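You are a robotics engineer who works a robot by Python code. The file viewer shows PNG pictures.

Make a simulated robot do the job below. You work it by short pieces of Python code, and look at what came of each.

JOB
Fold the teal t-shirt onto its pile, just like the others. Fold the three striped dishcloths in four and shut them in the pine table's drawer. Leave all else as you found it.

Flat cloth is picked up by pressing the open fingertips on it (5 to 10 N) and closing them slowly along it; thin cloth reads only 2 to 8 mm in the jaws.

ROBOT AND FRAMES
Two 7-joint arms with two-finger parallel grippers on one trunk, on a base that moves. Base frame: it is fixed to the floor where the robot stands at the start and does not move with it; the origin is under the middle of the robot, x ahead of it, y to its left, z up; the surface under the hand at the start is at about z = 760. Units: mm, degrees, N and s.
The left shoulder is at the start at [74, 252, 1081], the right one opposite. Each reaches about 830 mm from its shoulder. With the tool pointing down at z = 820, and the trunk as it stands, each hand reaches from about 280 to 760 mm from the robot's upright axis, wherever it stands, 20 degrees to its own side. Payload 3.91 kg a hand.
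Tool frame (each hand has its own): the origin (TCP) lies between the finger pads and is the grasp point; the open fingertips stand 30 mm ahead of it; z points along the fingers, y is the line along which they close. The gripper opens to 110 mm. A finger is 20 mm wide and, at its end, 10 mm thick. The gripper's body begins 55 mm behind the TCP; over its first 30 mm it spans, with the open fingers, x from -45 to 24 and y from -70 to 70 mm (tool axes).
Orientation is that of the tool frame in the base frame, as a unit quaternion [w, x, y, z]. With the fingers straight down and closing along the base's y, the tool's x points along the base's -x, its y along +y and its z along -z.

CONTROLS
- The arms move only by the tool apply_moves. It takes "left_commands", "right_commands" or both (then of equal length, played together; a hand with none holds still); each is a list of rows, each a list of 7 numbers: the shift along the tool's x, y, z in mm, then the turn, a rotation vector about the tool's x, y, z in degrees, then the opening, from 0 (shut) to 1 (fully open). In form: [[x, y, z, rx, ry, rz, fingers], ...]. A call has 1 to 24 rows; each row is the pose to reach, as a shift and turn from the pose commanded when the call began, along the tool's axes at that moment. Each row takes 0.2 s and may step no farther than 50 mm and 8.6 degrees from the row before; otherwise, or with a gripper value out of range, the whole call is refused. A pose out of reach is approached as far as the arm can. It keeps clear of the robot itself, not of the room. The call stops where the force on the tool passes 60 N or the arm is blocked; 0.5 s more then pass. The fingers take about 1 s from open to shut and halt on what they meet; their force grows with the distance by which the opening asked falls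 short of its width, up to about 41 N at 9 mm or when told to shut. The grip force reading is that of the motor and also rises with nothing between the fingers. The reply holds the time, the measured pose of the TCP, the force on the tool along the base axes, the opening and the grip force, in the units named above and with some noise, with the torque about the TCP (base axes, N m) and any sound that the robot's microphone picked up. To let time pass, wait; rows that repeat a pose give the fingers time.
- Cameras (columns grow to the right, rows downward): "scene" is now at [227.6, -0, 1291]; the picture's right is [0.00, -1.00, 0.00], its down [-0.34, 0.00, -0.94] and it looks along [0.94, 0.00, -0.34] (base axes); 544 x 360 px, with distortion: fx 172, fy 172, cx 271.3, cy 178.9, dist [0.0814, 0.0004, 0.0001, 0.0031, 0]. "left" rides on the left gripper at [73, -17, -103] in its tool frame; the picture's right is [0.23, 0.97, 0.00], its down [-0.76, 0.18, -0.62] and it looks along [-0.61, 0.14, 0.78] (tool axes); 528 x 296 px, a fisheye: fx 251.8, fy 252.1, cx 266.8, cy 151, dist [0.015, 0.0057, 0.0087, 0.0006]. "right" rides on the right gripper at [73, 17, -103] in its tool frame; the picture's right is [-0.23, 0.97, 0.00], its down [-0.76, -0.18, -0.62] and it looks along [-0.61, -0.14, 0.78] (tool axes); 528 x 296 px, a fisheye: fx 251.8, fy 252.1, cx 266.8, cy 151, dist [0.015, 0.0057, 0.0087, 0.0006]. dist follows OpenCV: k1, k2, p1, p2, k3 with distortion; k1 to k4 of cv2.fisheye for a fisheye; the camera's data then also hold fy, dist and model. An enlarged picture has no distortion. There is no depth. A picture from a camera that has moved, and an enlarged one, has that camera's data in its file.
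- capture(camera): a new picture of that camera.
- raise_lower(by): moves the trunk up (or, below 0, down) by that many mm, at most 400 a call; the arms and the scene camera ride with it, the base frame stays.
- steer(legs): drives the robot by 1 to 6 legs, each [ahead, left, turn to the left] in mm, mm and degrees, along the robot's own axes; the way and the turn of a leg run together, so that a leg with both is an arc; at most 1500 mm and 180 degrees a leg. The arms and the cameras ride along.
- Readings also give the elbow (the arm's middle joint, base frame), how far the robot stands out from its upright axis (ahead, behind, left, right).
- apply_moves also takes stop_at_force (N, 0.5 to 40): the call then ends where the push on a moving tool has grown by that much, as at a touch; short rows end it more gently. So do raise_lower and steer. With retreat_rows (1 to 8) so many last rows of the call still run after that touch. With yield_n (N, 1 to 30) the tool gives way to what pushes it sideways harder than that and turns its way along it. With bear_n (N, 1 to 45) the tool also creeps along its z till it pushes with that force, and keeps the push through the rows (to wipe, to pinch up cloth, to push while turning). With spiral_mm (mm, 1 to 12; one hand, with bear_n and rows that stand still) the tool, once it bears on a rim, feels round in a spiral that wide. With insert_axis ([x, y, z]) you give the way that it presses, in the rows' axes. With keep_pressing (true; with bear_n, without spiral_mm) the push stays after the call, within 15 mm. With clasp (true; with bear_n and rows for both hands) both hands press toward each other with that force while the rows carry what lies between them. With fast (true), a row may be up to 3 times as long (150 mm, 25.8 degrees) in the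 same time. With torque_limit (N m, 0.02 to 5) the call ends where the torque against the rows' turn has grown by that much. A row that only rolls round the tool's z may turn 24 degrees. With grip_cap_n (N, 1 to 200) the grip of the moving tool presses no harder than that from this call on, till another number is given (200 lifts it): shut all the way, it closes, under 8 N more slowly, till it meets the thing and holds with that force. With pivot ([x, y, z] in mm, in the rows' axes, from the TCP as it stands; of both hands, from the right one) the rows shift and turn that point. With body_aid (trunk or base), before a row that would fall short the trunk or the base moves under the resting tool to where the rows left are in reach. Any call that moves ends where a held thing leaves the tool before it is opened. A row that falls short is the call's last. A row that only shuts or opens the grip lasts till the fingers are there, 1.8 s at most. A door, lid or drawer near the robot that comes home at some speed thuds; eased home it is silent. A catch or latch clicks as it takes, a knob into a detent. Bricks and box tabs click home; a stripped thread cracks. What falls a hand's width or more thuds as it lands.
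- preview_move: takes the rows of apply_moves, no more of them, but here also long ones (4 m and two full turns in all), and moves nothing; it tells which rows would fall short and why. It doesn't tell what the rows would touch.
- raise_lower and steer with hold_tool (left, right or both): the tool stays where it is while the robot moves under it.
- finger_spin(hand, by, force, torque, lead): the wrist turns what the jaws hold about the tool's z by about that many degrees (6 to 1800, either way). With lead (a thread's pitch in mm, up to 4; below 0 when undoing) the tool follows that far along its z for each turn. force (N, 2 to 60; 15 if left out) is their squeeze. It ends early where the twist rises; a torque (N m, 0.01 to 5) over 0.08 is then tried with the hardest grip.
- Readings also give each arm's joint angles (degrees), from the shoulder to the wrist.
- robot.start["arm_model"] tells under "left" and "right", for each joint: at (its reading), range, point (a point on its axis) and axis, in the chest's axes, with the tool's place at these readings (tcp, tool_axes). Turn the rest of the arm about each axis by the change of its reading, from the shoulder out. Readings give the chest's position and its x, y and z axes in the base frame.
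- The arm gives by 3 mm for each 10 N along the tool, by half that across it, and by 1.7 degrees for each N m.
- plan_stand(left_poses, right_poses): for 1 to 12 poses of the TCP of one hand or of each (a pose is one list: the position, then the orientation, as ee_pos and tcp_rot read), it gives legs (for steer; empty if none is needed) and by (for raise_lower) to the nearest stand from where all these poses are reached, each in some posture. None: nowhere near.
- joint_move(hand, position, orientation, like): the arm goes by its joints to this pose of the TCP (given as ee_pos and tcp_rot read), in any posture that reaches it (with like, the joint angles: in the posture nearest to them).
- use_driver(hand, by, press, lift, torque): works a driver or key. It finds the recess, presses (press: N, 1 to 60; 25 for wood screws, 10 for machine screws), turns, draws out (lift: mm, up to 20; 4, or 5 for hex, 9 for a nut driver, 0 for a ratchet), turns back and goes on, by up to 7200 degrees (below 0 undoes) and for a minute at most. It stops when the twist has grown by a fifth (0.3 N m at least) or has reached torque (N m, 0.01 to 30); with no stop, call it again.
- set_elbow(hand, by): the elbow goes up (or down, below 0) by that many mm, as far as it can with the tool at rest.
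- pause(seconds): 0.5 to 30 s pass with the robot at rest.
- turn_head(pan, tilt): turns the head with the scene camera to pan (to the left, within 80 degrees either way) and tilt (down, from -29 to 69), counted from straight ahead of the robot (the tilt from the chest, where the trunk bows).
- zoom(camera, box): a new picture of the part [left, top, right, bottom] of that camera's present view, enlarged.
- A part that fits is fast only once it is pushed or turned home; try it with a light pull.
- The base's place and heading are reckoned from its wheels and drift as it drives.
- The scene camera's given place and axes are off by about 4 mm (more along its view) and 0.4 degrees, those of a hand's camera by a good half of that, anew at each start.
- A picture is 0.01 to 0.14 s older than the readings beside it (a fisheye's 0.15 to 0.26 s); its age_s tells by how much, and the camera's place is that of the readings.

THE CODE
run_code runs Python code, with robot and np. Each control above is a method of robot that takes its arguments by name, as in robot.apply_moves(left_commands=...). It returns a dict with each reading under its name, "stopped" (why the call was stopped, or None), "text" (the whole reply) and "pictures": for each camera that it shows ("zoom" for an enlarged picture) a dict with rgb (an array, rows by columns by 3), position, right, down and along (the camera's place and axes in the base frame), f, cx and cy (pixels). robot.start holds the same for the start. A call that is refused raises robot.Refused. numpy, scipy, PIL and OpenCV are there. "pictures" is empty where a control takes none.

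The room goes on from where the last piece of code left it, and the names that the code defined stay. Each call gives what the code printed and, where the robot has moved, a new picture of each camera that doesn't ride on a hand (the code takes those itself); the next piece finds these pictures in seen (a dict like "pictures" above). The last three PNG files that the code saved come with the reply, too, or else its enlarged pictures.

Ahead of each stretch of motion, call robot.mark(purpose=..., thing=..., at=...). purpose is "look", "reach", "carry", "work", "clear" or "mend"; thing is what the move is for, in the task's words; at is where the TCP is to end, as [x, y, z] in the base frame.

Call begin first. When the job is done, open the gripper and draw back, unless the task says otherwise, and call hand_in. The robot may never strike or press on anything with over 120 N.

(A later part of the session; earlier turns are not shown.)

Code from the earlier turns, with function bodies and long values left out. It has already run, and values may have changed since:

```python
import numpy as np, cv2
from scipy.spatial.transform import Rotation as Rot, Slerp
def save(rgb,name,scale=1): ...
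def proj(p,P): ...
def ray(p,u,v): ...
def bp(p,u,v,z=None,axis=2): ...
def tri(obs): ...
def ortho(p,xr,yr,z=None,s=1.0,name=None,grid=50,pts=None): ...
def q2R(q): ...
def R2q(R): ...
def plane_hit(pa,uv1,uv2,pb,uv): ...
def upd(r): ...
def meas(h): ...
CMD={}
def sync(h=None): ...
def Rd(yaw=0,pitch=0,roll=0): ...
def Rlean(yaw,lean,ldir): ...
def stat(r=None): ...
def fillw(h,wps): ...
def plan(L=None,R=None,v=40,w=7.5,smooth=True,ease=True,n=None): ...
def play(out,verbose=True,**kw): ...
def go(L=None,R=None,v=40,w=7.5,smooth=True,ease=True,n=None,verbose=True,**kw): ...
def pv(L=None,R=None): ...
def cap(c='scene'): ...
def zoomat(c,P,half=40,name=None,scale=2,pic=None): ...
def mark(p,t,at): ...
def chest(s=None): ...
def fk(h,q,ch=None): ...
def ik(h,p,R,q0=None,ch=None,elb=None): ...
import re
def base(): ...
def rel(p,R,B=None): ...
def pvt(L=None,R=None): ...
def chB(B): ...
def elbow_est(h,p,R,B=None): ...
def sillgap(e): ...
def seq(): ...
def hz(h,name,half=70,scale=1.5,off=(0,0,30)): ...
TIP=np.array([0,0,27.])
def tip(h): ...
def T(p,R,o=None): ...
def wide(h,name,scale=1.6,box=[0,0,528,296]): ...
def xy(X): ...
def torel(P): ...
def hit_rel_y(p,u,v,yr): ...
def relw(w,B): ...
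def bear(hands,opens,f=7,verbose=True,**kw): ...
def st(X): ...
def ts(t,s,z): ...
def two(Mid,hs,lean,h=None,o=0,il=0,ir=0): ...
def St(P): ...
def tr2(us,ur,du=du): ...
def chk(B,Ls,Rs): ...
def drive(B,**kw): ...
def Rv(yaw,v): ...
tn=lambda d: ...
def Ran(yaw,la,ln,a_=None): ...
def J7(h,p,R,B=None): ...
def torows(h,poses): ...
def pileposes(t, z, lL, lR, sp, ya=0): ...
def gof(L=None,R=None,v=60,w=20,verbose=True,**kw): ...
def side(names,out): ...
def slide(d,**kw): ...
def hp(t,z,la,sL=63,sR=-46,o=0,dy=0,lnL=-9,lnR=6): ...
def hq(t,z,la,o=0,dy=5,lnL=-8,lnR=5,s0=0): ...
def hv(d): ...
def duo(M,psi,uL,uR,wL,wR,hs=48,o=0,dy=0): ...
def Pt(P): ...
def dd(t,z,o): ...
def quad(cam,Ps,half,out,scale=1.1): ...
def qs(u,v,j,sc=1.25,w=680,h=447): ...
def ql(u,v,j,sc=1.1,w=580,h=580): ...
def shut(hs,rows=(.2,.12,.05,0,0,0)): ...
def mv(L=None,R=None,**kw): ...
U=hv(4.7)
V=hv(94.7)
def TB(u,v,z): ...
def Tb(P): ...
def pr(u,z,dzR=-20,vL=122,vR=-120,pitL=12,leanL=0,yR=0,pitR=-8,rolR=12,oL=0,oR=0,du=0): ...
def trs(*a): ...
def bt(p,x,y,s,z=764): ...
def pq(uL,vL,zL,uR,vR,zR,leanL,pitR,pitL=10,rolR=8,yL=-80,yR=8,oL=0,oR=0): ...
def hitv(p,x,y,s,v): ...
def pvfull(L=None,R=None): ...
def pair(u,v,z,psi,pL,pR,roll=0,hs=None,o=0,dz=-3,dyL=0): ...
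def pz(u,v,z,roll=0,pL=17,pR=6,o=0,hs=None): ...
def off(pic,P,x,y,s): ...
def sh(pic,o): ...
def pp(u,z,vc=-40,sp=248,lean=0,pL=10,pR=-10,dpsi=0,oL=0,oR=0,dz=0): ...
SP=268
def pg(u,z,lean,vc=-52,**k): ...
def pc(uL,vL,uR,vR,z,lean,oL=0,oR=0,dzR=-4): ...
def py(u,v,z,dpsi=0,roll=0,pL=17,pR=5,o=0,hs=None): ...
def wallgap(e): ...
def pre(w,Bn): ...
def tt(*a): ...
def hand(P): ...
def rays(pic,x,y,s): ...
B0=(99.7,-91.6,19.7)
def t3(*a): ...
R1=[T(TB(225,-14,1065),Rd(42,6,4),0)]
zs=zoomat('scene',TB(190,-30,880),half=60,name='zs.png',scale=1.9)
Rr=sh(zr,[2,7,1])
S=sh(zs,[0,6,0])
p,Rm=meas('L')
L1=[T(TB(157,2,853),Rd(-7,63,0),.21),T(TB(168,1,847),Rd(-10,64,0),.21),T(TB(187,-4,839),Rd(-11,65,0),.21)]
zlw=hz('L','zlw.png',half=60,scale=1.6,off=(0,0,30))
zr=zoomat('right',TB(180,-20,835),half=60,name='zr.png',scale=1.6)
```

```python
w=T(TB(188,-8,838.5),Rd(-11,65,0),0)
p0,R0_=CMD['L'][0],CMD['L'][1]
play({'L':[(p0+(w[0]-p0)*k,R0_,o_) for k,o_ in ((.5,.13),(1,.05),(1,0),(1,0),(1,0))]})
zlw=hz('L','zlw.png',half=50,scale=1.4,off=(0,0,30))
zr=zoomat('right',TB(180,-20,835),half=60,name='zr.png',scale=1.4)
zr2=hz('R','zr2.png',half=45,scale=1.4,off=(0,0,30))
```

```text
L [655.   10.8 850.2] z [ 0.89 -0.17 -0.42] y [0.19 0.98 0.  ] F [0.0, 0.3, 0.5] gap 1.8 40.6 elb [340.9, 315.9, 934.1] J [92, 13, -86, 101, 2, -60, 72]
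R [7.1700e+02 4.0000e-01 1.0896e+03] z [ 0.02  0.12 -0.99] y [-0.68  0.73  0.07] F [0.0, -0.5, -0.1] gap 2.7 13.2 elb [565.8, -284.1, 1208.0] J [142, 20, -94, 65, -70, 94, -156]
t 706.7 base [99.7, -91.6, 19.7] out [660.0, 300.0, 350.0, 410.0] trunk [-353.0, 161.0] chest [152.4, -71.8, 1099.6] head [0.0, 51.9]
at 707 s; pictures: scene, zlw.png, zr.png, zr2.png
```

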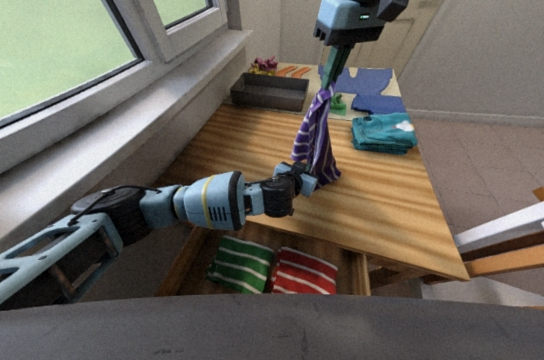

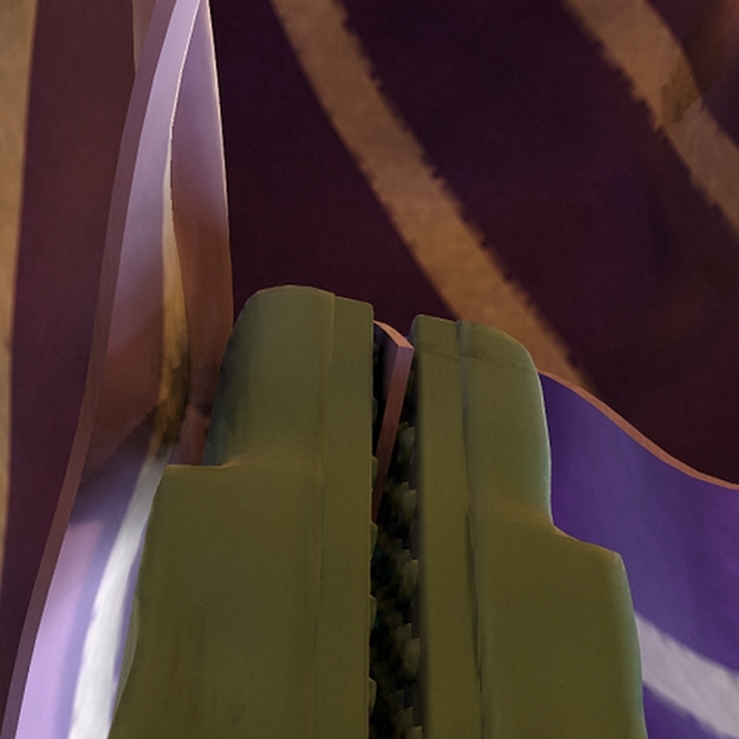

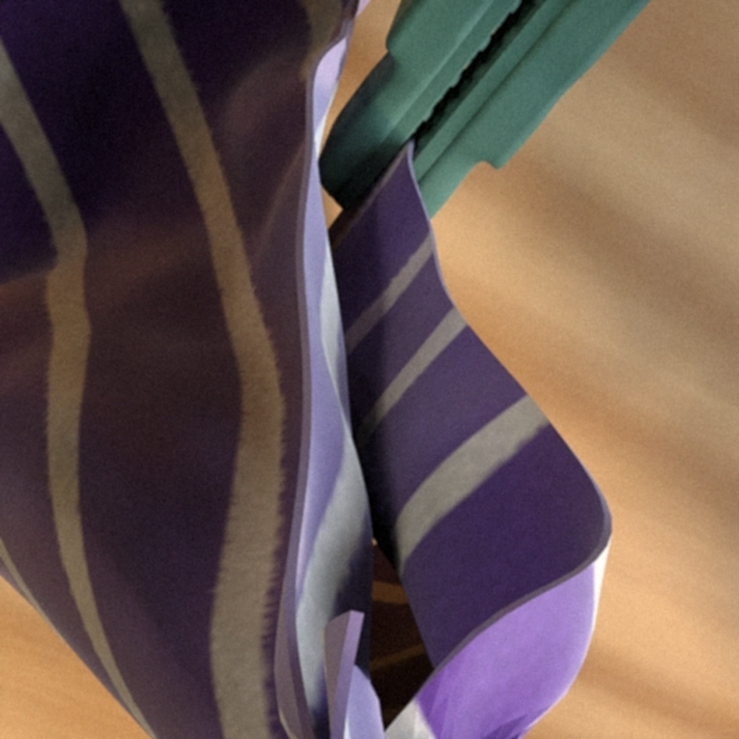

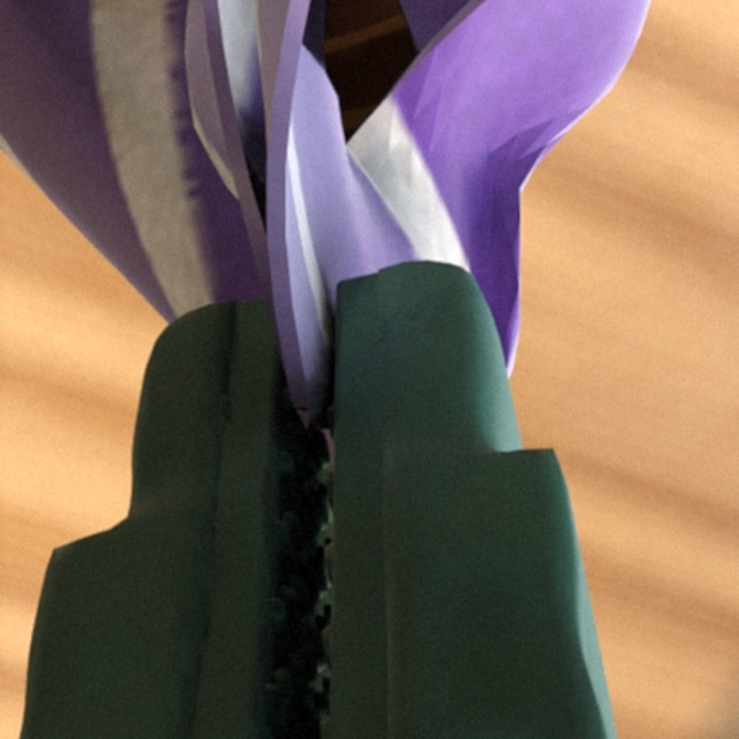

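```python
B1=(89,-64,4.8)
print(robot.start['arm_model']['right'].keys() if isinstance(robot.start['arm_model']['right'],dict) else type(robot.start['arm_model']['right']))
am=robot.start['arm_model']['right']
try:
    print([j['range'] for j in am['joints']])
except Exception as e: print(am)
for (u,v,z) in ((-40,-170,1165),(105,-170,1070),(294,-170,948),(150,-170,868),(85,-170,790)):
    out=[]
    for yaw in (0,15,30,45,60):
        w=pre(T(TB(u,v,z),Rd(yaw,0,0),0),B1)
        t=pvt(R=[w]);out.append((yaw,'ok' if 'every' in t else re.sub(r'.*\(row 1: ','',t)[:40]))
    print((u,v,z),out)
```

```text
dict_keys(['at', 'range', 'point', 'axis', 'slides', 'tcp', 'tool_axes'])
{'at': [123.47, 25.71, -83.09, 97.13, -87.24, 97.39, -108.69], 'range': [[-66.0, 170.0], [-23.0, 147.0], [-147.0, 147.0], [2.0, 144.0], [-164.0, 164.0], [-115.0, 115.0], [-172.0, 172.0]], 'point': [[20.0, -182.0, 0.0], [20.0, -252.0, 0.0], [95.0, -295.3, 49.6], [278.9, -369.5, 175.5], [321.8, -286.6, 218.5], [363.0, -89.9, 275.6], [391.7, -89.8, 228.7]], 'axis': [[0.0, -1.0, 0.0], [0.5515, 0.0, -0.8341], [0.7516, -0.4338, 0.4969], [-0.5911, -0.1084, 0.7993], [0.1972, 0.9414, 0.2736], [-0.8097, 0.3138, -0.496], [0.5228, 0.0016, -0.8525]], 'slides': [False, False, False, False, False, False, False], 'tcp': [462.3, -89.6, 113.7], 'tool_axes': [[-0.8524, -0.007, -0.5228], [-0.0068, 1.0, -0.0023], [0.5228, 0.0016, -0.8525]]}
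(-40, -170, 1165) [(0, "the arm would meet the robot's body; sho"), (15, "the arm would meet the robot's body; sho"), (30, "the arm would meet the robot's body; sho"), (45, "the arm would meet the robot's body; sho"), (60, "the arm would meet the robot's body; sho")]
(105, -170, 1070) [(0, 'ok'), (15, 'ok'), (30, 'ok'), (45, 'ok'), (60, 'ok')]
(294, -170, 948) [(0, 'ok'), (15, 'ok'), (30, 'joint 7 at its end (1 is at the shoulder'), (45, 'joint 7 at its end (1 is at the shoulder'), (60, 'joint 7 at its end (1 is at the shoulder')]
(150, -170, 868) [(0, 'ok'), (15, 'ok'), (30, 'ok'), (45, 'ok'), (60, 'joint 7 at its end (1 is at the shoulder')]
(85, -170, 790) [(0, 'ok'), (15, 'ok'), (30, 'ok'), (45, 'ok'), (60, 'ok')]
at 707 s; pictures: scene
```

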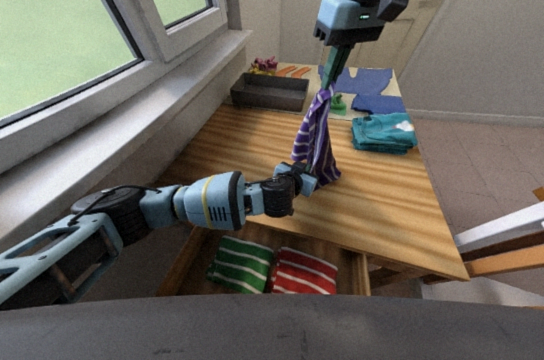

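```python
L1=[T(TB(172,38,895),Rd(-22,58,0),0),T(TB(152,85,985),Rd(-40,42,0),0),T(TB(135,118,1080),Rd(-58,22,0),0),T(TB(125,128,1160),Rd(-70,5,0),0)]
R1=[T(TB(222,-38,1098),Rd(42,6,4),0),T(TB(208,-72,1140),Rd(42,4,4),0),T(TB(195,-92,1158),Rd(42,2,4),0),T(TB(186,-98,1160),Rd(42,0,4),0)]
for a,b in zip(L1,R1): print(np.round(np.linalg.norm((a[0]+a[1].apply(TIP))-(b[0]+b[1].apply(TIP)))))
chk(B0,L1,R1)
print(pvt(L=L1,R=R1))
for w in L1: print(np.round(elbow_est('L',w[0],w[1],B0)[0]))
```

```text
222.0
228.0
232.0
234.0
(99.7, -91.6, 19.7) L d416 w(438,69) sg90 | L d445 w(495,122) sg158 | L d527 w(543,113) sg235 | L d590 w(553,65) sg307 | R d568 w(589,-162) | R d569 w(573,-189) | R d568 w(563,-202) | R d566 w(559,-202)
every row is in reach
[ 336.  385. 1046.]
[ 313.  412. 1120.]
[ 333.  367. 1191.]
[ 357.  288. 1240.]
at 707 s; pictures: scene
```

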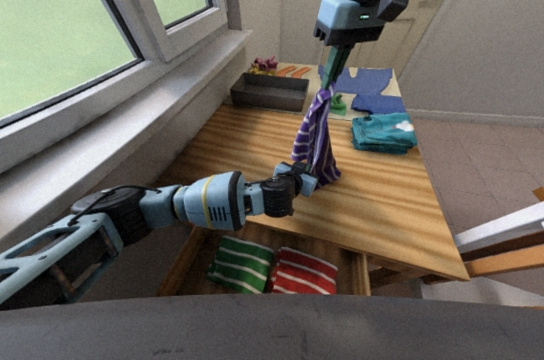

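```python
L1=[T(TB(184,-4,895),Rd(-13,54,0),0),T(TB(172,25,985),Rd(-26,37,0),0),T(TB(148,66,1080),Rd(-50,19,0),0),T(TB(125,88,1160),Rd(-70,5,0),0)]
R1=[T(TB(222,-70,1098),Rd(40,6,4),0),T(TB(208,-122,1140),Rd(38,4,4),0),T(TB(195,-138,1158),Rd(36,2,4),0),T(TB(186,-138,1160),Rd(36,0,4),0)]
for a,b in zip(L1,R1): print(np.round(np.linalg.norm((a[0]+a[1].apply(TIP))-(b[0]+b[1].apply(TIP)))))
chk(B0,L1,R1)
mark('work','purple striped dishcloth, spread it by two corners',TB(125,88,1160))
r=mv(L=L1,R=R1,v=26,w=5.5)
robot.pause(seconds=0.8)
zs=zoomat('scene',TB(155,-30,990),half=115,name='zs.png',scale=1.9)
zl=hz('L','zl.png',half=90,scale=1.4,off=(0,0,50))
zr=hz('R','zr.png',half=90,scale=1.4,off=(0,0,50))
```

```text
217.0
217.0
223.0
234.0
(99.7, -91.6, 19.7) L d443 w(428,-2) sg130 | L d471 w(481,27) sg181 | L d543 w(535,46) sg251 | L d595 w(543,26) sg321 | R d556 w(580,-193) | R d553 w(559,-236) | R d554 w(549,-246) | R d554 w(547,-242)
L [ 607.2   99.6 1187.1] z [ 0.03 -0.08 -1.  ] y [ 0.94  0.34 -0.  ] F [0.4, -0.9, -0.1] gap 1.8 41.4 elb [367.1, 262.1, 1240.3] J [146, 3, -78, 54, 108, -110, -30]
R [ 691.6 -124.8 1185.1] z [-0.05  0.06 -1.  ] y [-0.59  0.8   0.08] F [-0.1, 0.1, 0.1] gap 2.7 13.7 elb [541.7, -367.2, 1245.0] J [153, 33, -92, 71, -63, 111, -153]
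t 711.2 base [99.7, -91.6, 19.7] out [600.0, 310.0, 310.0, 480.0] trunk [-353.0, 161.0] chest [152.6, -71.6, 1098.3] head [0.0, 51.9]
at 714 s; pictures: scene, zs.png, zl.png, zr.png
```

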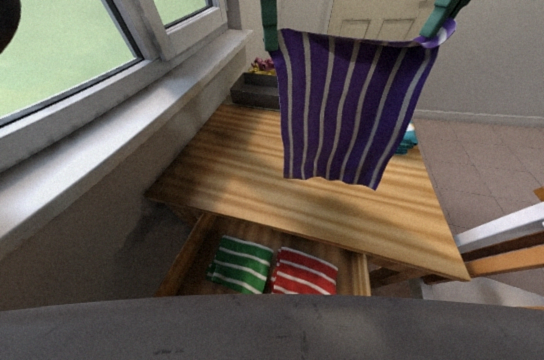

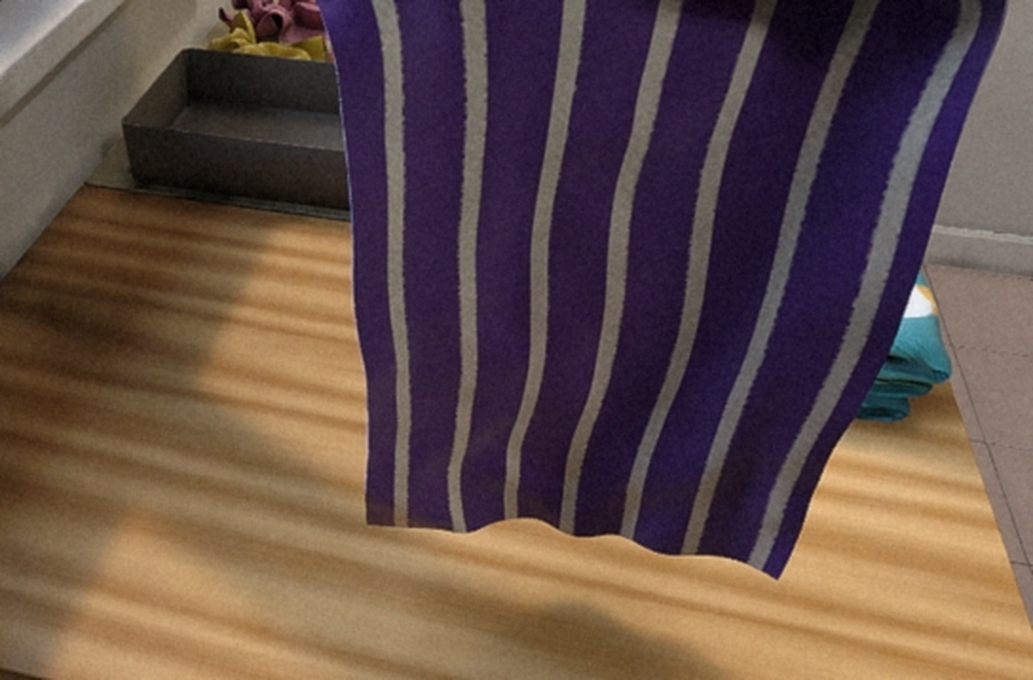

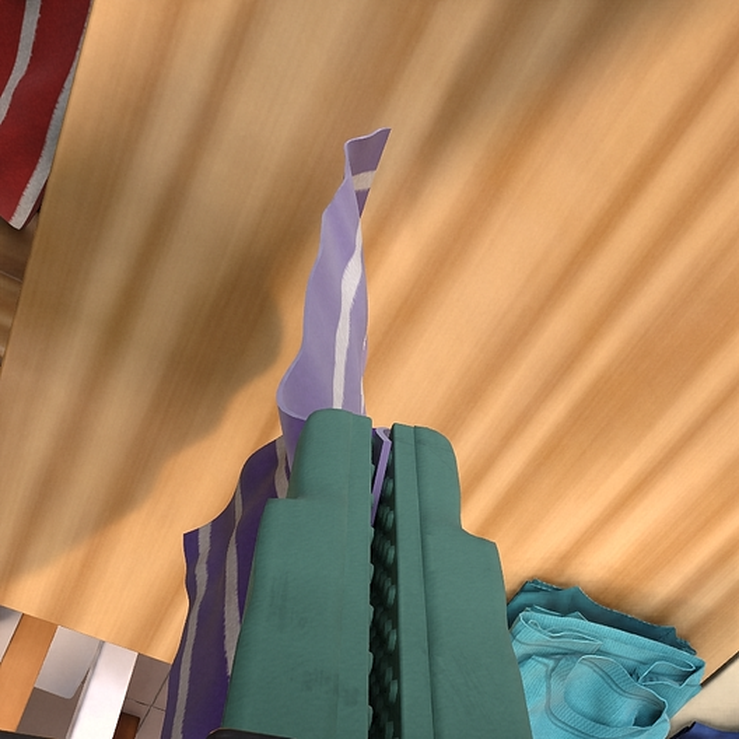

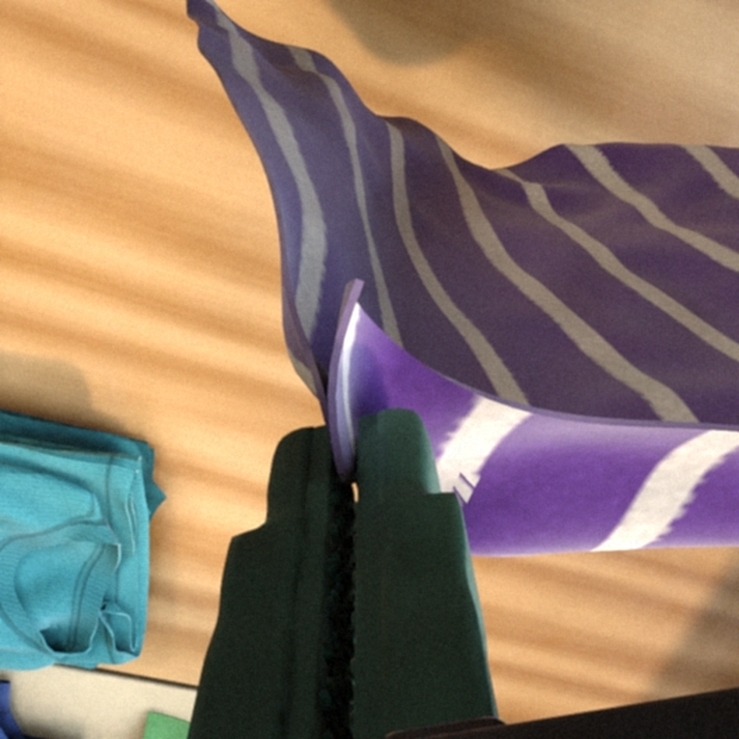

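```python
zs=robot.zoom(camera='scene',box=[250,0,480,120])['pictures']['zoom'];save(zs['rgb'],'zs.png',2)
zs2=zoomat('scene',TB(186,-130,1150),half=32,name='zs2.png',scale=1.7)
zr=wide('R','zr.png',1.6)
```

```text
at 714 s; pictures: zs.png, zs2.png, zr.png
```

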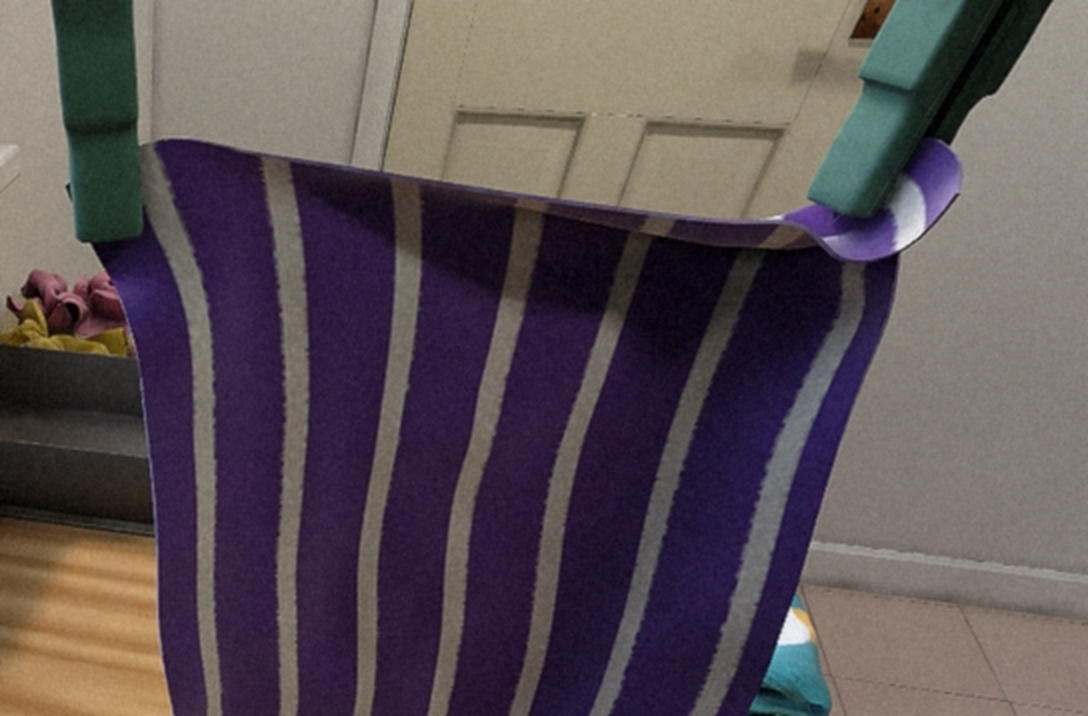

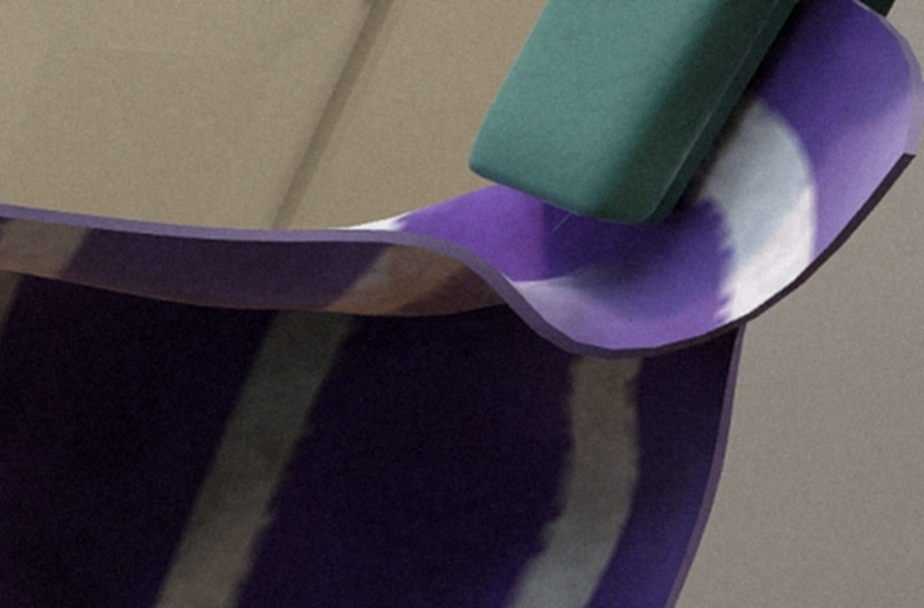

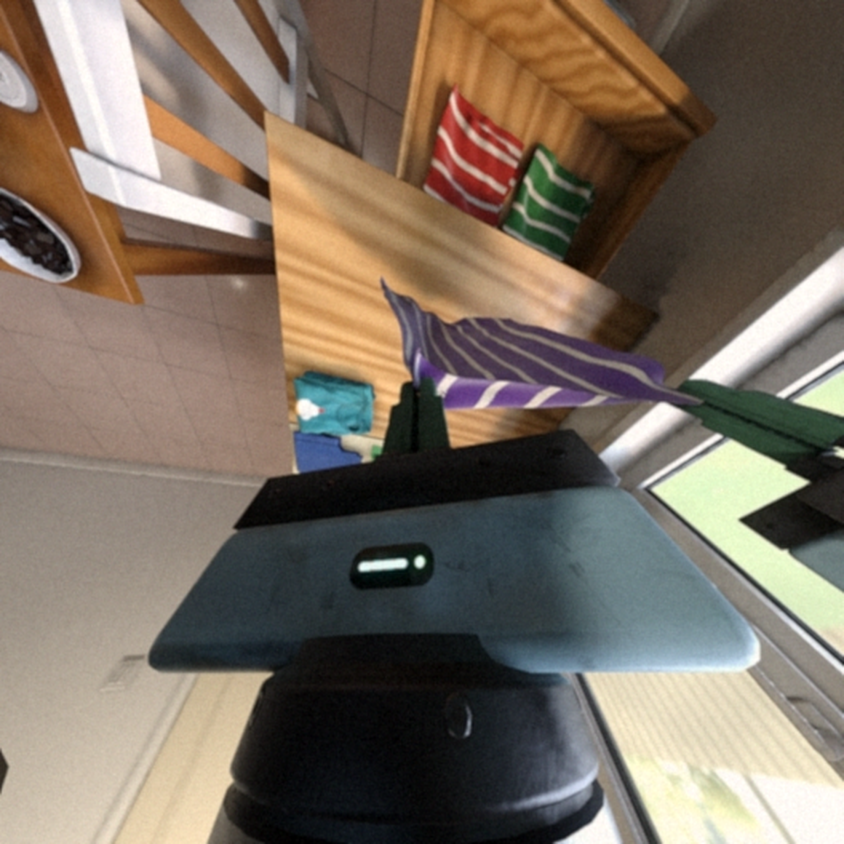

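```python
zs=zoomat('scene',TB(155,-30,800),half=62,name='zs.png',scale=1.9)
zl=zoomat('left',TB(150,0,790),half=110,name='zl.png',scale=1.4)
zr=zoomat('right',TB(150,-20,790),half=110,name='zr.png',scale=1.4)
def RR(yaw,lean,tilt=0): return Rot.from_rotvec(-V*np.radians(lean))*Rot.from_rotvec(U*np.radians(tilt))*Rd(yaw,0,0)
print(SP)
for (u,z) in ((-40,1165),(-40,1090),(105,1070),(190,1028),(294,948),(212,918),(150,868),(85,790)):
    out=[]
    for lean in (0,15,30):
        best=None
        for yaw in (95,80,65,50,35,20,5,-10):
            w=pre(T(TB(u,-165,z-10),RR(yaw,lean),0),B1)
            if 'every' in pvt(R=[w]): best=yaw;break
        out.append((lean,best))
    print((u,z),out)
```

```text
268
(-40, 1165) [(0, None), (15, None), (30, None)]
(-40, 1090) [(0, 80), (15, 95), (30, None)]
(105, 1070) [(0, 65), (15, 65), (30, 65)]
(190, 1028) [(0, 35), (15, 50), (30, 65)]
(294, 948) [(0, 20), (15, 35), (30, 50)]
(212, 918) [(0, 35), (15, 50), (30, 65)]
(150, 868) [(0, 50), (15, 65), (30, 80)]
(85, 790) [(0, 65), (15, 80), (30, 95)]
at 714 s; pictures: scene, zs.png, zl.png, zr.png
```

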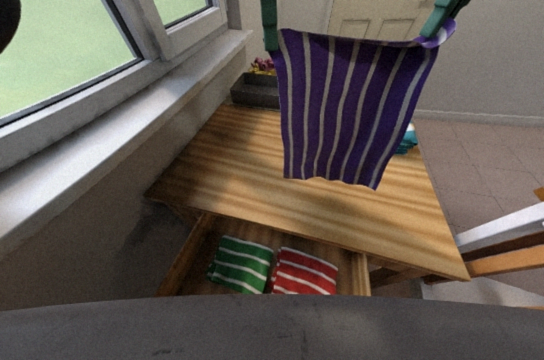

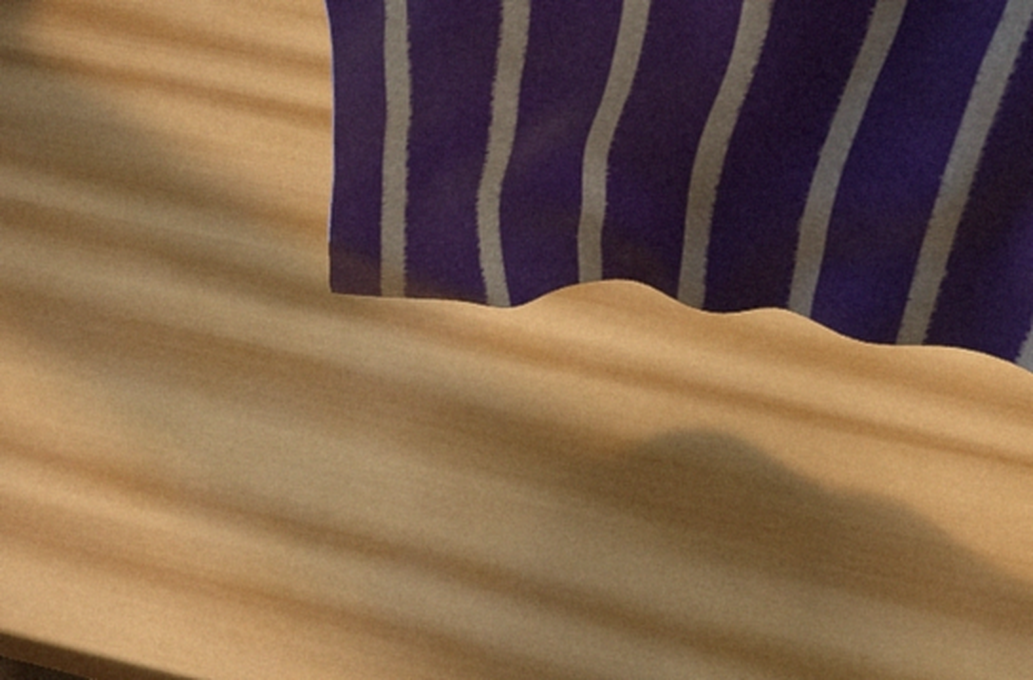

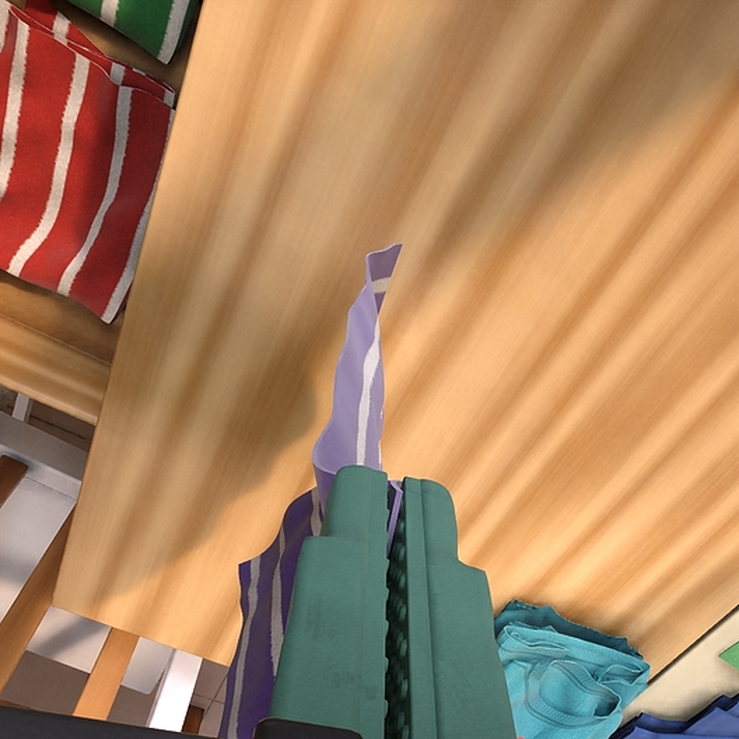

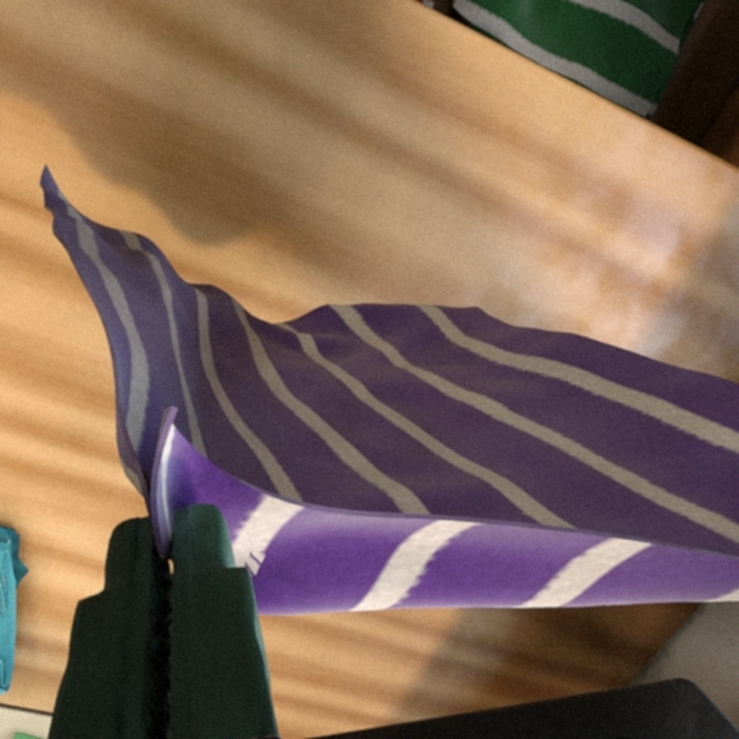

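```python
S=sh(zs,[0,6,0]);Rr=sh(zr,[2,7,1])
t3((S,331,292,1.9),(zl,402,244,1.4))
t3((Rr,45,165,1.4),(zl,239,563,1.4))
def pq(u,z,lean,yawR,vc=-45,sp=240,pL=5,dz=-12,oL=0,oR=0,leanR=None,duR=0):
    return T(TB(u,vc+sp/2,z),Rd(-85.3,pL,lean),oL),T(TB(u+duR,vc-sp/2,z+dz),RR(yawR,lean if leanR is None else leanR),oR)
for u,z in ((-40,1165),(-25,1160),(-10,1160),(20,1160),(-40,1130)):
  for lean in (-15,0,15):
    out=[]
    for yaw in (30,60,90):
        a,b=pq(u,z,lean,yaw)
        t=pvt(L=[pre(a,B1)],R=[pre(b,B1)]);out.append('ok' if 'every' in t else t[:90])
    print(u,z,lean,out)
```

```text
[144.  53. 819.] [40. 64. -3.] [1.2, 1.2]
[ 141. -200.  859.] [ -12. -187.   10.] [4.1, 4.1]
-40 1165 -15 ['ok', 'ok', 'right: row 1 (row 1: joint 6, 7 at its end (1 is at the shoulder); short by 59.0 mm and 21']
-40 1165 0 ["left: row 1 (row 1: the arm would meet the robot's body; short by 14.0 mm and 0.0 degrees ", "left: row 1 (row 1: the arm would meet the robot's body; short by 14.0 mm and 0.0 degrees ", "left: row 1 (row 1: the arm would meet the robot's body; short by 14.0 mm and 0.0 degrees "]
-40 1165 15 ["left: row 1 (row 1: the arm would meet the robot's body; short by 61.0 mm and 4.0 degrees ", "left: row 1 (row 1: the arm would meet the robot's body; short by 61.0 mm and 4.0 degrees ", "left: row 1 (row 1: the arm would meet the robot's body; short by 61.0 mm and 4.0 degrees "]
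-25 1160 -15 ['ok', 'ok', 'right: row 1 (row 1: joint 6, 7 at its end (1 is at the shoulder); short by 65.0 mm and 25']
-25 1160 0 ['ok', 'ok', 'right: row 1 (row 1: joint 6, 7 at its end (1 is at the shoulder); short by 40.0 mm and 16']
-25 1160 15 ["left: row 1 (row 1: the arm would meet the robot's body; short by 47.0 mm and 4.0 degrees ", "left: row 1 (row 1: the arm would meet the robot's body; short by 46.0 mm and 4.0 degrees ", "left: row 1 (row 1: the arm would meet the robot's body; short by 46.0 mm and 4.0 degrees "]
-10 1160 -15 ['ok', 'ok', 'right: row 1 (row 1: joint 6, 7 at its end (1 is at the shoulder); short by 68.0 mm and 29']
-10 1160 0 ['ok', 'ok', 'right: row 1 (row 1: joint 6, 7 at its end (1 is at the shoulder); short by 53.0 mm and 21']
-10 1160 15 ["left: row 1 (row 1: the arm would meet the robot's body; short by 33.0 mm and 3.0 degrees ", "left: row 1 (row 1: the arm would meet the robot's body; short by 33.0 mm and 3.0 degrees ", "left: row 1 (row 1: the arm would meet the robot's body; short by 33.0 mm and 3.0 degrees "]
20 1160 -15 ['ok', 'ok', 'right: row 1 (row 1: joint 6, 7 at its end (1 is at the shoulder); short by 71.0 mm and 35']
20 1160 0 ['ok', 'ok', 'right: row 1 (row 1: joint 6, 7 at its end (1 is at the shoulder); short by 61.0 mm and 28']
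20 1160 15 ["left: row 1 (row 1: the arm would meet the robot's body; short by 6.0 mm and 1.0 degrees |", "left: row 1 (row 1: the arm would meet the robot's body; short by 7.0 mm and 1.0 degrees |", "left: row 1 (row 1: the arm would meet the robot's body; short by 5.0 mm and 1.0 degrees |"]
-40 1130 -15 ['ok', 'ok', 'right: row 1 (row 1: joint 6, 7 at its end (1 is at the shoulder); short by 40.0 mm and 15']
-40 1130 0 ['ok', 'ok', 'right: row 1 (row 1: joint 6, 7 at its end (1 is at the shoulder); short by 6.0 mm and 3.0']
-40 1130 15 ["left: row 1 (row 1: the arm would meet the robot's body; short by 54.0 mm and 4.0 degrees ", "left: row 1 (row 1: the arm would meet the robot's body; short by 54.0 mm and 4.0 degrees ", "left: row 1 (row 1: the arm would meet the robot's body; short by 54.0 mm and 4.0 degrees "]
at 714 s; pictures: scene
```

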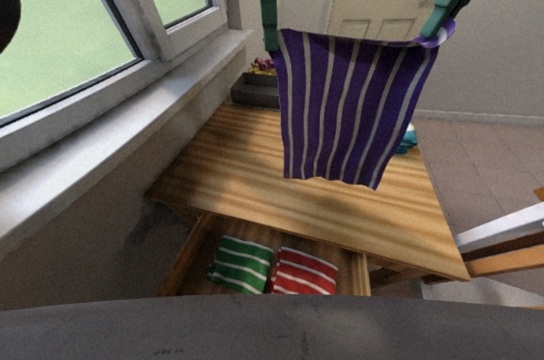

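```python
zs=zoomat('scene',TB(150,-70,830),half=60,name='zs.png',scale=1.9)
zl=zoomat('left',TB(144,53,820),half=25,name='zl.png',scale=1.2)
zl6=zoomat('left',TB(141,-200,850),half=25,name='zl6.png',scale=1.2)
print(zs['f'],np.round(Tb(np.array(zl['position']))),np.round(Tb(np.array(zr['position']))))
```

```text
783.8 [  87.  165. 1283.] [ 124. -171. 1290.]
at 714 s; pictures: zs.png, zl.png, zl6.png
```

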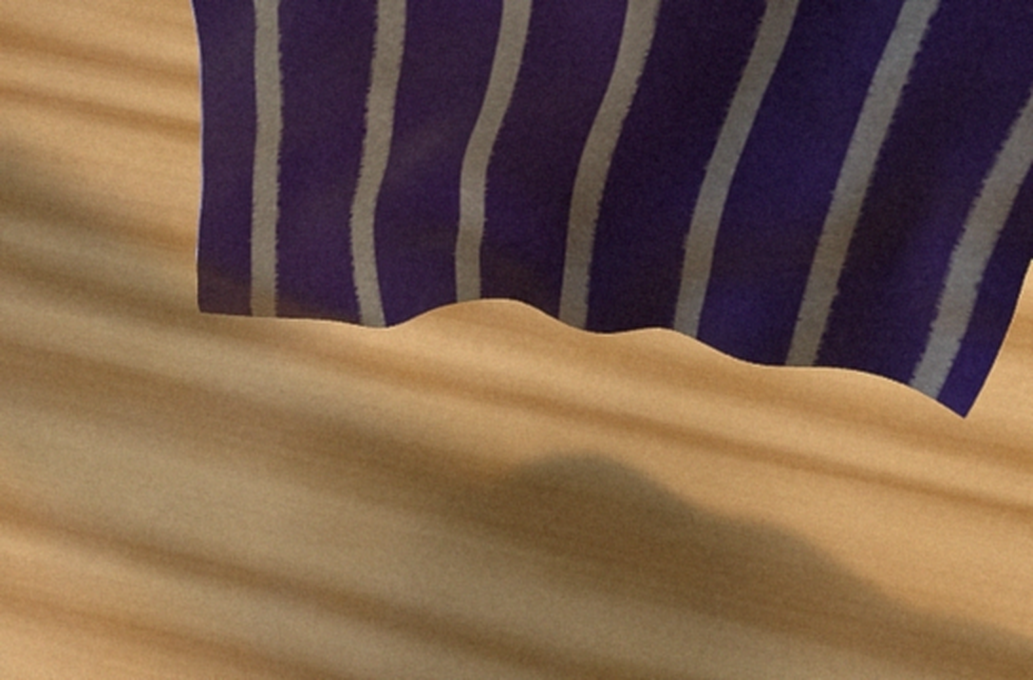

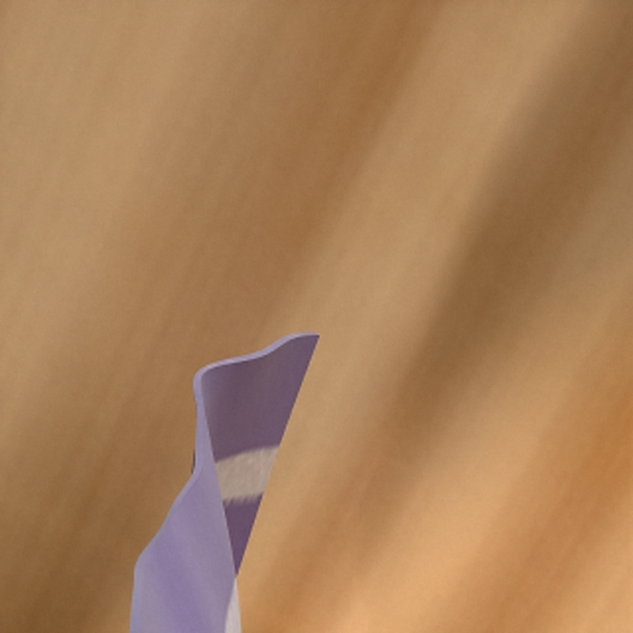

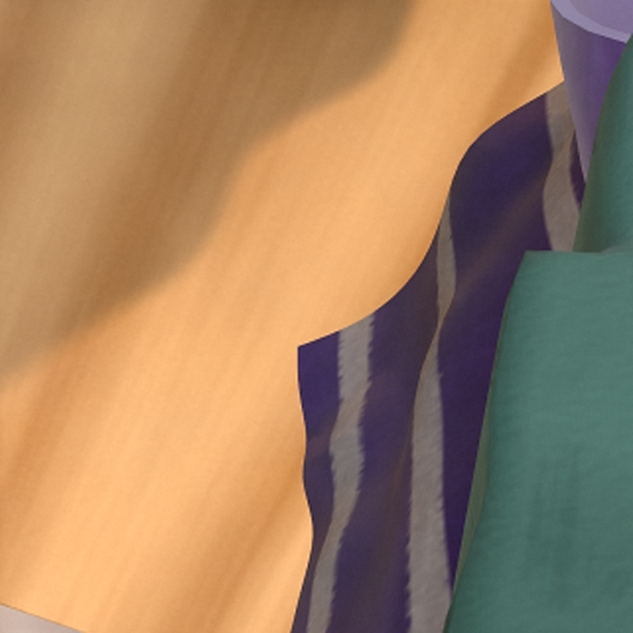

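```python
S=sh(zs,[0,6,0])
a=t3((S,199,311,1.9),(zl,319,335,1.2))
b=t3((S,965,417,1.9),(zl6,299,346,1.2))
b2=t3((S,965,417,1.9),(zl6,299,346,1.2),(Rr,45,165,1.4))
print(np.linalg.norm(a-b))
for x,y in ((263,316),(372,326),(468,301),(573,327),(687,335),(800,365),(925,392)):
    o=np.array(S['position'],float);d=rays(S,x,y,1.9)
    zt=819+(838-819)*(x-199)/766
    print(bt(S,x,y,1.9,zt))
```

```text
[144.  53. 819.] [40. 64. -3.] [1.2, 1.2]
[ 136. -198.  859.] [  -9. -186.    5.] [2.9, 2.9]
[ 141. -201.  854.] [  -7. -188.   12.] [3.6, 5.0, 4.8]
254.2030981058576
[145.  31. 821.]
[149.  -9. 823.]
[168. -41. 826.]
[163. -78. 828.]
[ 168. -117.  831.]
[ 162. -154.  834.]
[ 159. -194.  837.]
at 714 s; pictures: none, as the robot has not moved
```

```python
mark('work','purple striped dishcloth, first fold',TB(-40,70,1060))
drive(B1)
print(np.round(Tb(tip('L'))),np.round(Tb(tip('R'))))
def pq(u,z,lean,yawR,vc=-50,sp=236,pL=0,dz=-33,oL=0,oR=0,duR=0,leanR=None):
    return T(TB(u,vc+sp/2,z),Rd(-85.3,pL,lean),oL),T(TB(u+duR,vc-sp/2,z+dz),RR(yawR,lean if leanR is None else leanR),oR)
P1=[pq(60,1150,-5,38,vc=-85),pq(-32,1138,-12,52),pq(-44,1098,-12,55),pq(-38,1060,-10,55),pq(20,1052,-3,55),pq(105,1040,8,52),pq(190,1002,18,48,dz=-31,duR=-6)]
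print(pvt(L=[p[0] for p in P1],R=[p[1] for p in P1]))
chk(B1,[p[0] for p in P1],[p[1] for p in P1])
```

```text
L [ 627.9   -8.3 1187. ] z [ 0.01 -0.09 -1.  ] y [ 1.    0.09 -0.  ] F [0.0, -0.7, 0.1] gap 1.8 41.1 elb [437.0, 210.0, 1239.8] J [146, 3, -78, 54, 108, -110, -31]
R [ 652.1 -246.9 1185.1] z [-0.03  0.07 -1.  ] y [-0.37  0.93  0.08] F [0.1, -0.1, -0.2] gap 2.7 13.9 elb [446.1, -444.0, 1245.0] J [153, 33, -92, 71, -63, 111, -153]
t 715.8 base [92.7, -61.5, 4.9] out [600.0, 310.0, 310.0, 480.0] trunk [-352.0, 162.0] chest [144.6, -58.2, 1098.5] head [0.0, 51.9]
[ 136.  -22. 1160.] [ 140. -257. 1158.]
every row is in reach
(89, -64, 4.8) L d535 w(485,63) sg311 | L d464 w(419,98) sg282 | L d433 w(407,98) sg259 | L d414 w(406,98) sg239 | L d438 w(437,98) sg237 | L d471 w(481,98) sg233 | L d500 w(529,98) sg216 | R d488 w(485,-173) | R d433 w(419,-138) | R d403 w(407,-138) | R d386 w(405,-138) | R d412 w(437,-138) | R d447 w(480,-138) | R d475 w(523,-138)
at 716 s; pictures: scene
```

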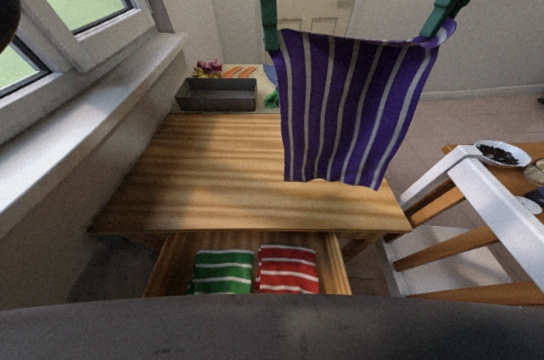

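```python
r=mv(L=[p[0] for p in P1[:4]],R=[p[1] for p in P1[:4]],v=22,w=5)
robot.pause(seconds=0.6)
zs=zoomat('scene',TB(-35,-50,850),half=150,name='zs.png',scale=1.8)
zl=zoomat('left',TB(-30,-20,760),half=120,name='zl.png',scale=1.3)
zr=zoomat('right',TB(-30,-80,760),half=130,name='zr.png',scale=1.3)
```

```text
L [ 451.2   64.7 1085.7] z [-0.17 -0.01 -0.98] y [ 0.98  0.08 -0.17] F [0.0, -3.6, -1.2] gap 1.8 40.8 elb [400.0, 358.1, 1218.0] J [145, 30, -85, 111, 126, -99, -4]
R [ 471.  -169.4 1053.9] z [-0.18 -0.01 -0.98] y [-0.81  0.57  0.14] F [-0.2, 2.5, 0.8] gap 2.7 14.0 elb [455.0, -468.9, 1201.0] J [144, 38, -88, 118, -55, 96, -148]
t 722.9 base [92.7, -61.4, 4.9] out [460.0, 310.0, 450.0, 500.0] trunk [-352.0, 162.0] chest [144.8, -58.3, 1098.7] head [0.0, 51.9]
at 724 s; pictures: scene, zs.png, zl.png, zr.png
```

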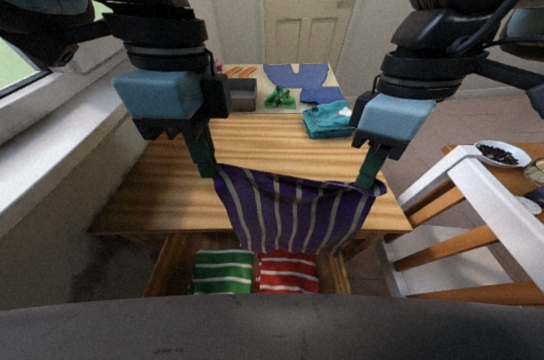

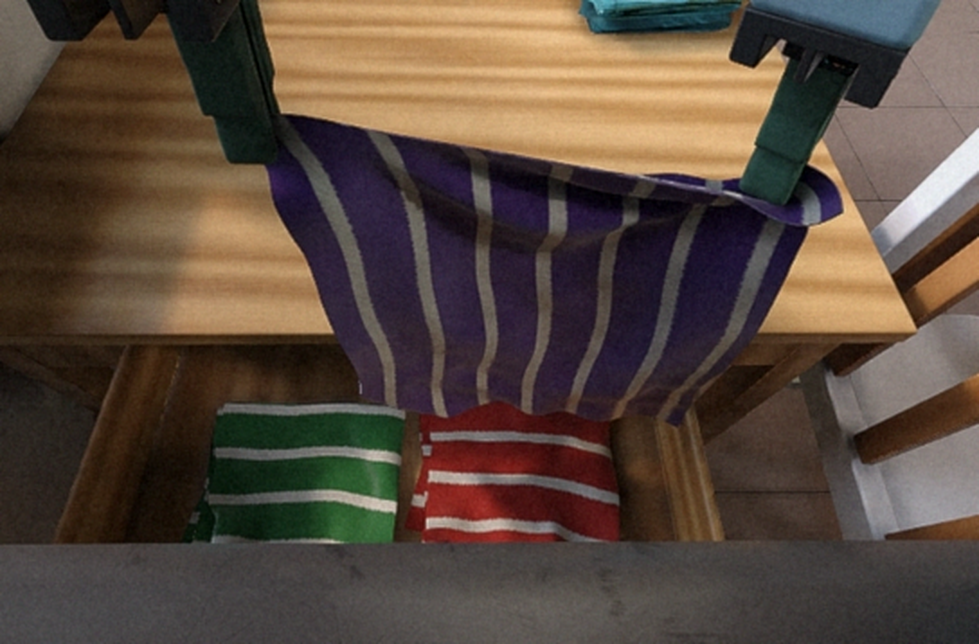

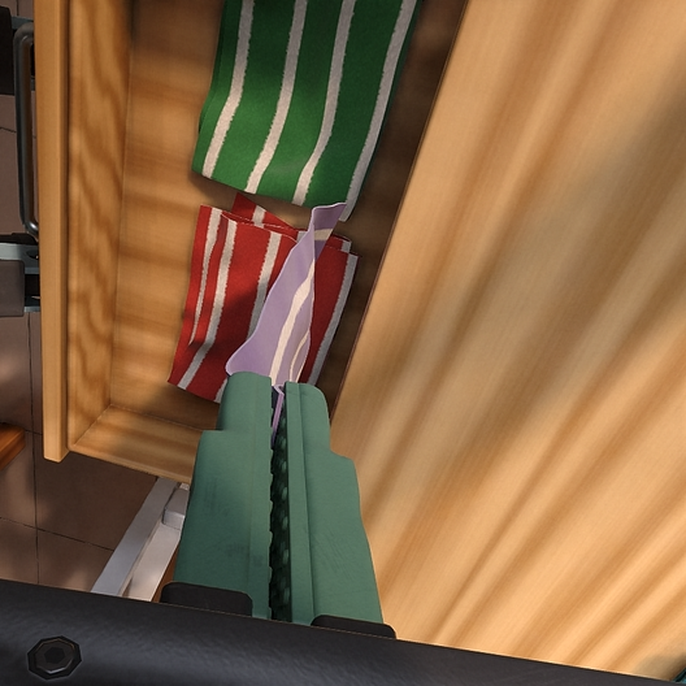

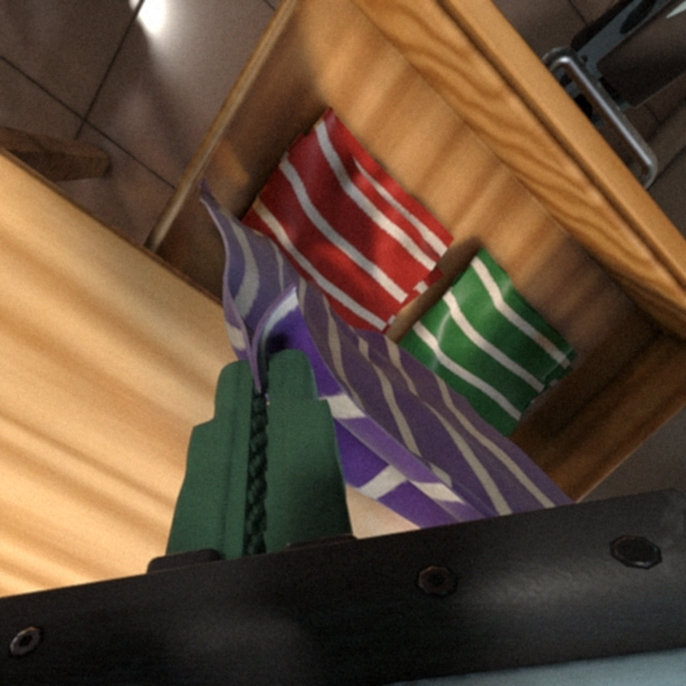

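```python
S=sh(zs,[0,6,0]);Rr=sh(zr,[2,7,1])
a=t3((S,361,403,1.8),(zl,346,204,1.3))
b=t3((S,677,425,1.8),(Rr,204,182,1.3))
for z in (715,725,735): print(z,bt(S,361,403,1.8,z),bt(S,677,425,1.8,z),bt(zl,346,204,1.3,z),bt(Rr,204,182,1.3,z))
```

```text
[-44.  66. 727.] [ 209.   47. -126.] [3.7, 3.7]
[ -60. -202.  721.] [ 203. -220. -100.] [2.4, 2.4]
715 [-44.  70. 715.] [ -60. -206.  715.] [-42.  61. 715.] [ -58. -201.  715.]
725 [-46.  68. 725.] [ -63. -202.  725.] [-42.  63. 725.] [ -58. -201.  725.]
735 [-49.  66. 735.] [ -65. -199.  735.] [-41.  64. 735.] [ -58. -201.  735.]
at 724 s; pictures: none, as the robot has not moved
```

```python
k=dict(sp=231,vc=-54)
P2=[pq(20,1052,-3,55,dz=-30,**k),pq(105,1040,8,52,dz=-30,**k),pq(190,1002,18,48,dz=-29,duR=-6,**k),pq(250,948,26,46,dz=-27,duR=-11,**k)]
r=mv(L=[p[0] for p in P2],R=[p[1] for p in P2],v=20,w=5)
robot.pause(seconds=0.5)
zs=zoomat('scene',TB(110,-60,800),half=115,name='zs.png',scale=1.8)
zl=zoomat('left',TB(80,-20,765),half=130,name='zl.png',scale=1.3)
zr=zoomat('right',TB(80,-100,765),half=130,name='zr.png',scale=1.3)
```

```text
L [723.8  80.2 972.4] z [ 0.44  0.04 -0.9 ] y [0.9  0.07 0.44] F [-0.3, -0.3, 0.4] gap 1.8 40.8 elb [445.9, 313.0, 1150.0] J [132, 20, -98, 83, 78, -75, -25]
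R [ 731.4 -150.2  945.3] z [ 0.44  0.03 -0.9 ] y [-0.65  0.7  -0.29] F [0.1, 0.6, 0.5] gap 2.7 13.6 elb [493.0, -422.0, 1142.0] J [132, 30, -101, 91, -103, 72, -155]
t 727.6 base [92.7, -61.4, 4.9] out [670.0, 310.0, 410.0, 470.0] trunk [-352.0, 162.0] chest [144.7, -58.1, 1098.0] head [0.0, 51.9]
at 728 s; pictures: scene, zs.png, zl.png, zr.png
```

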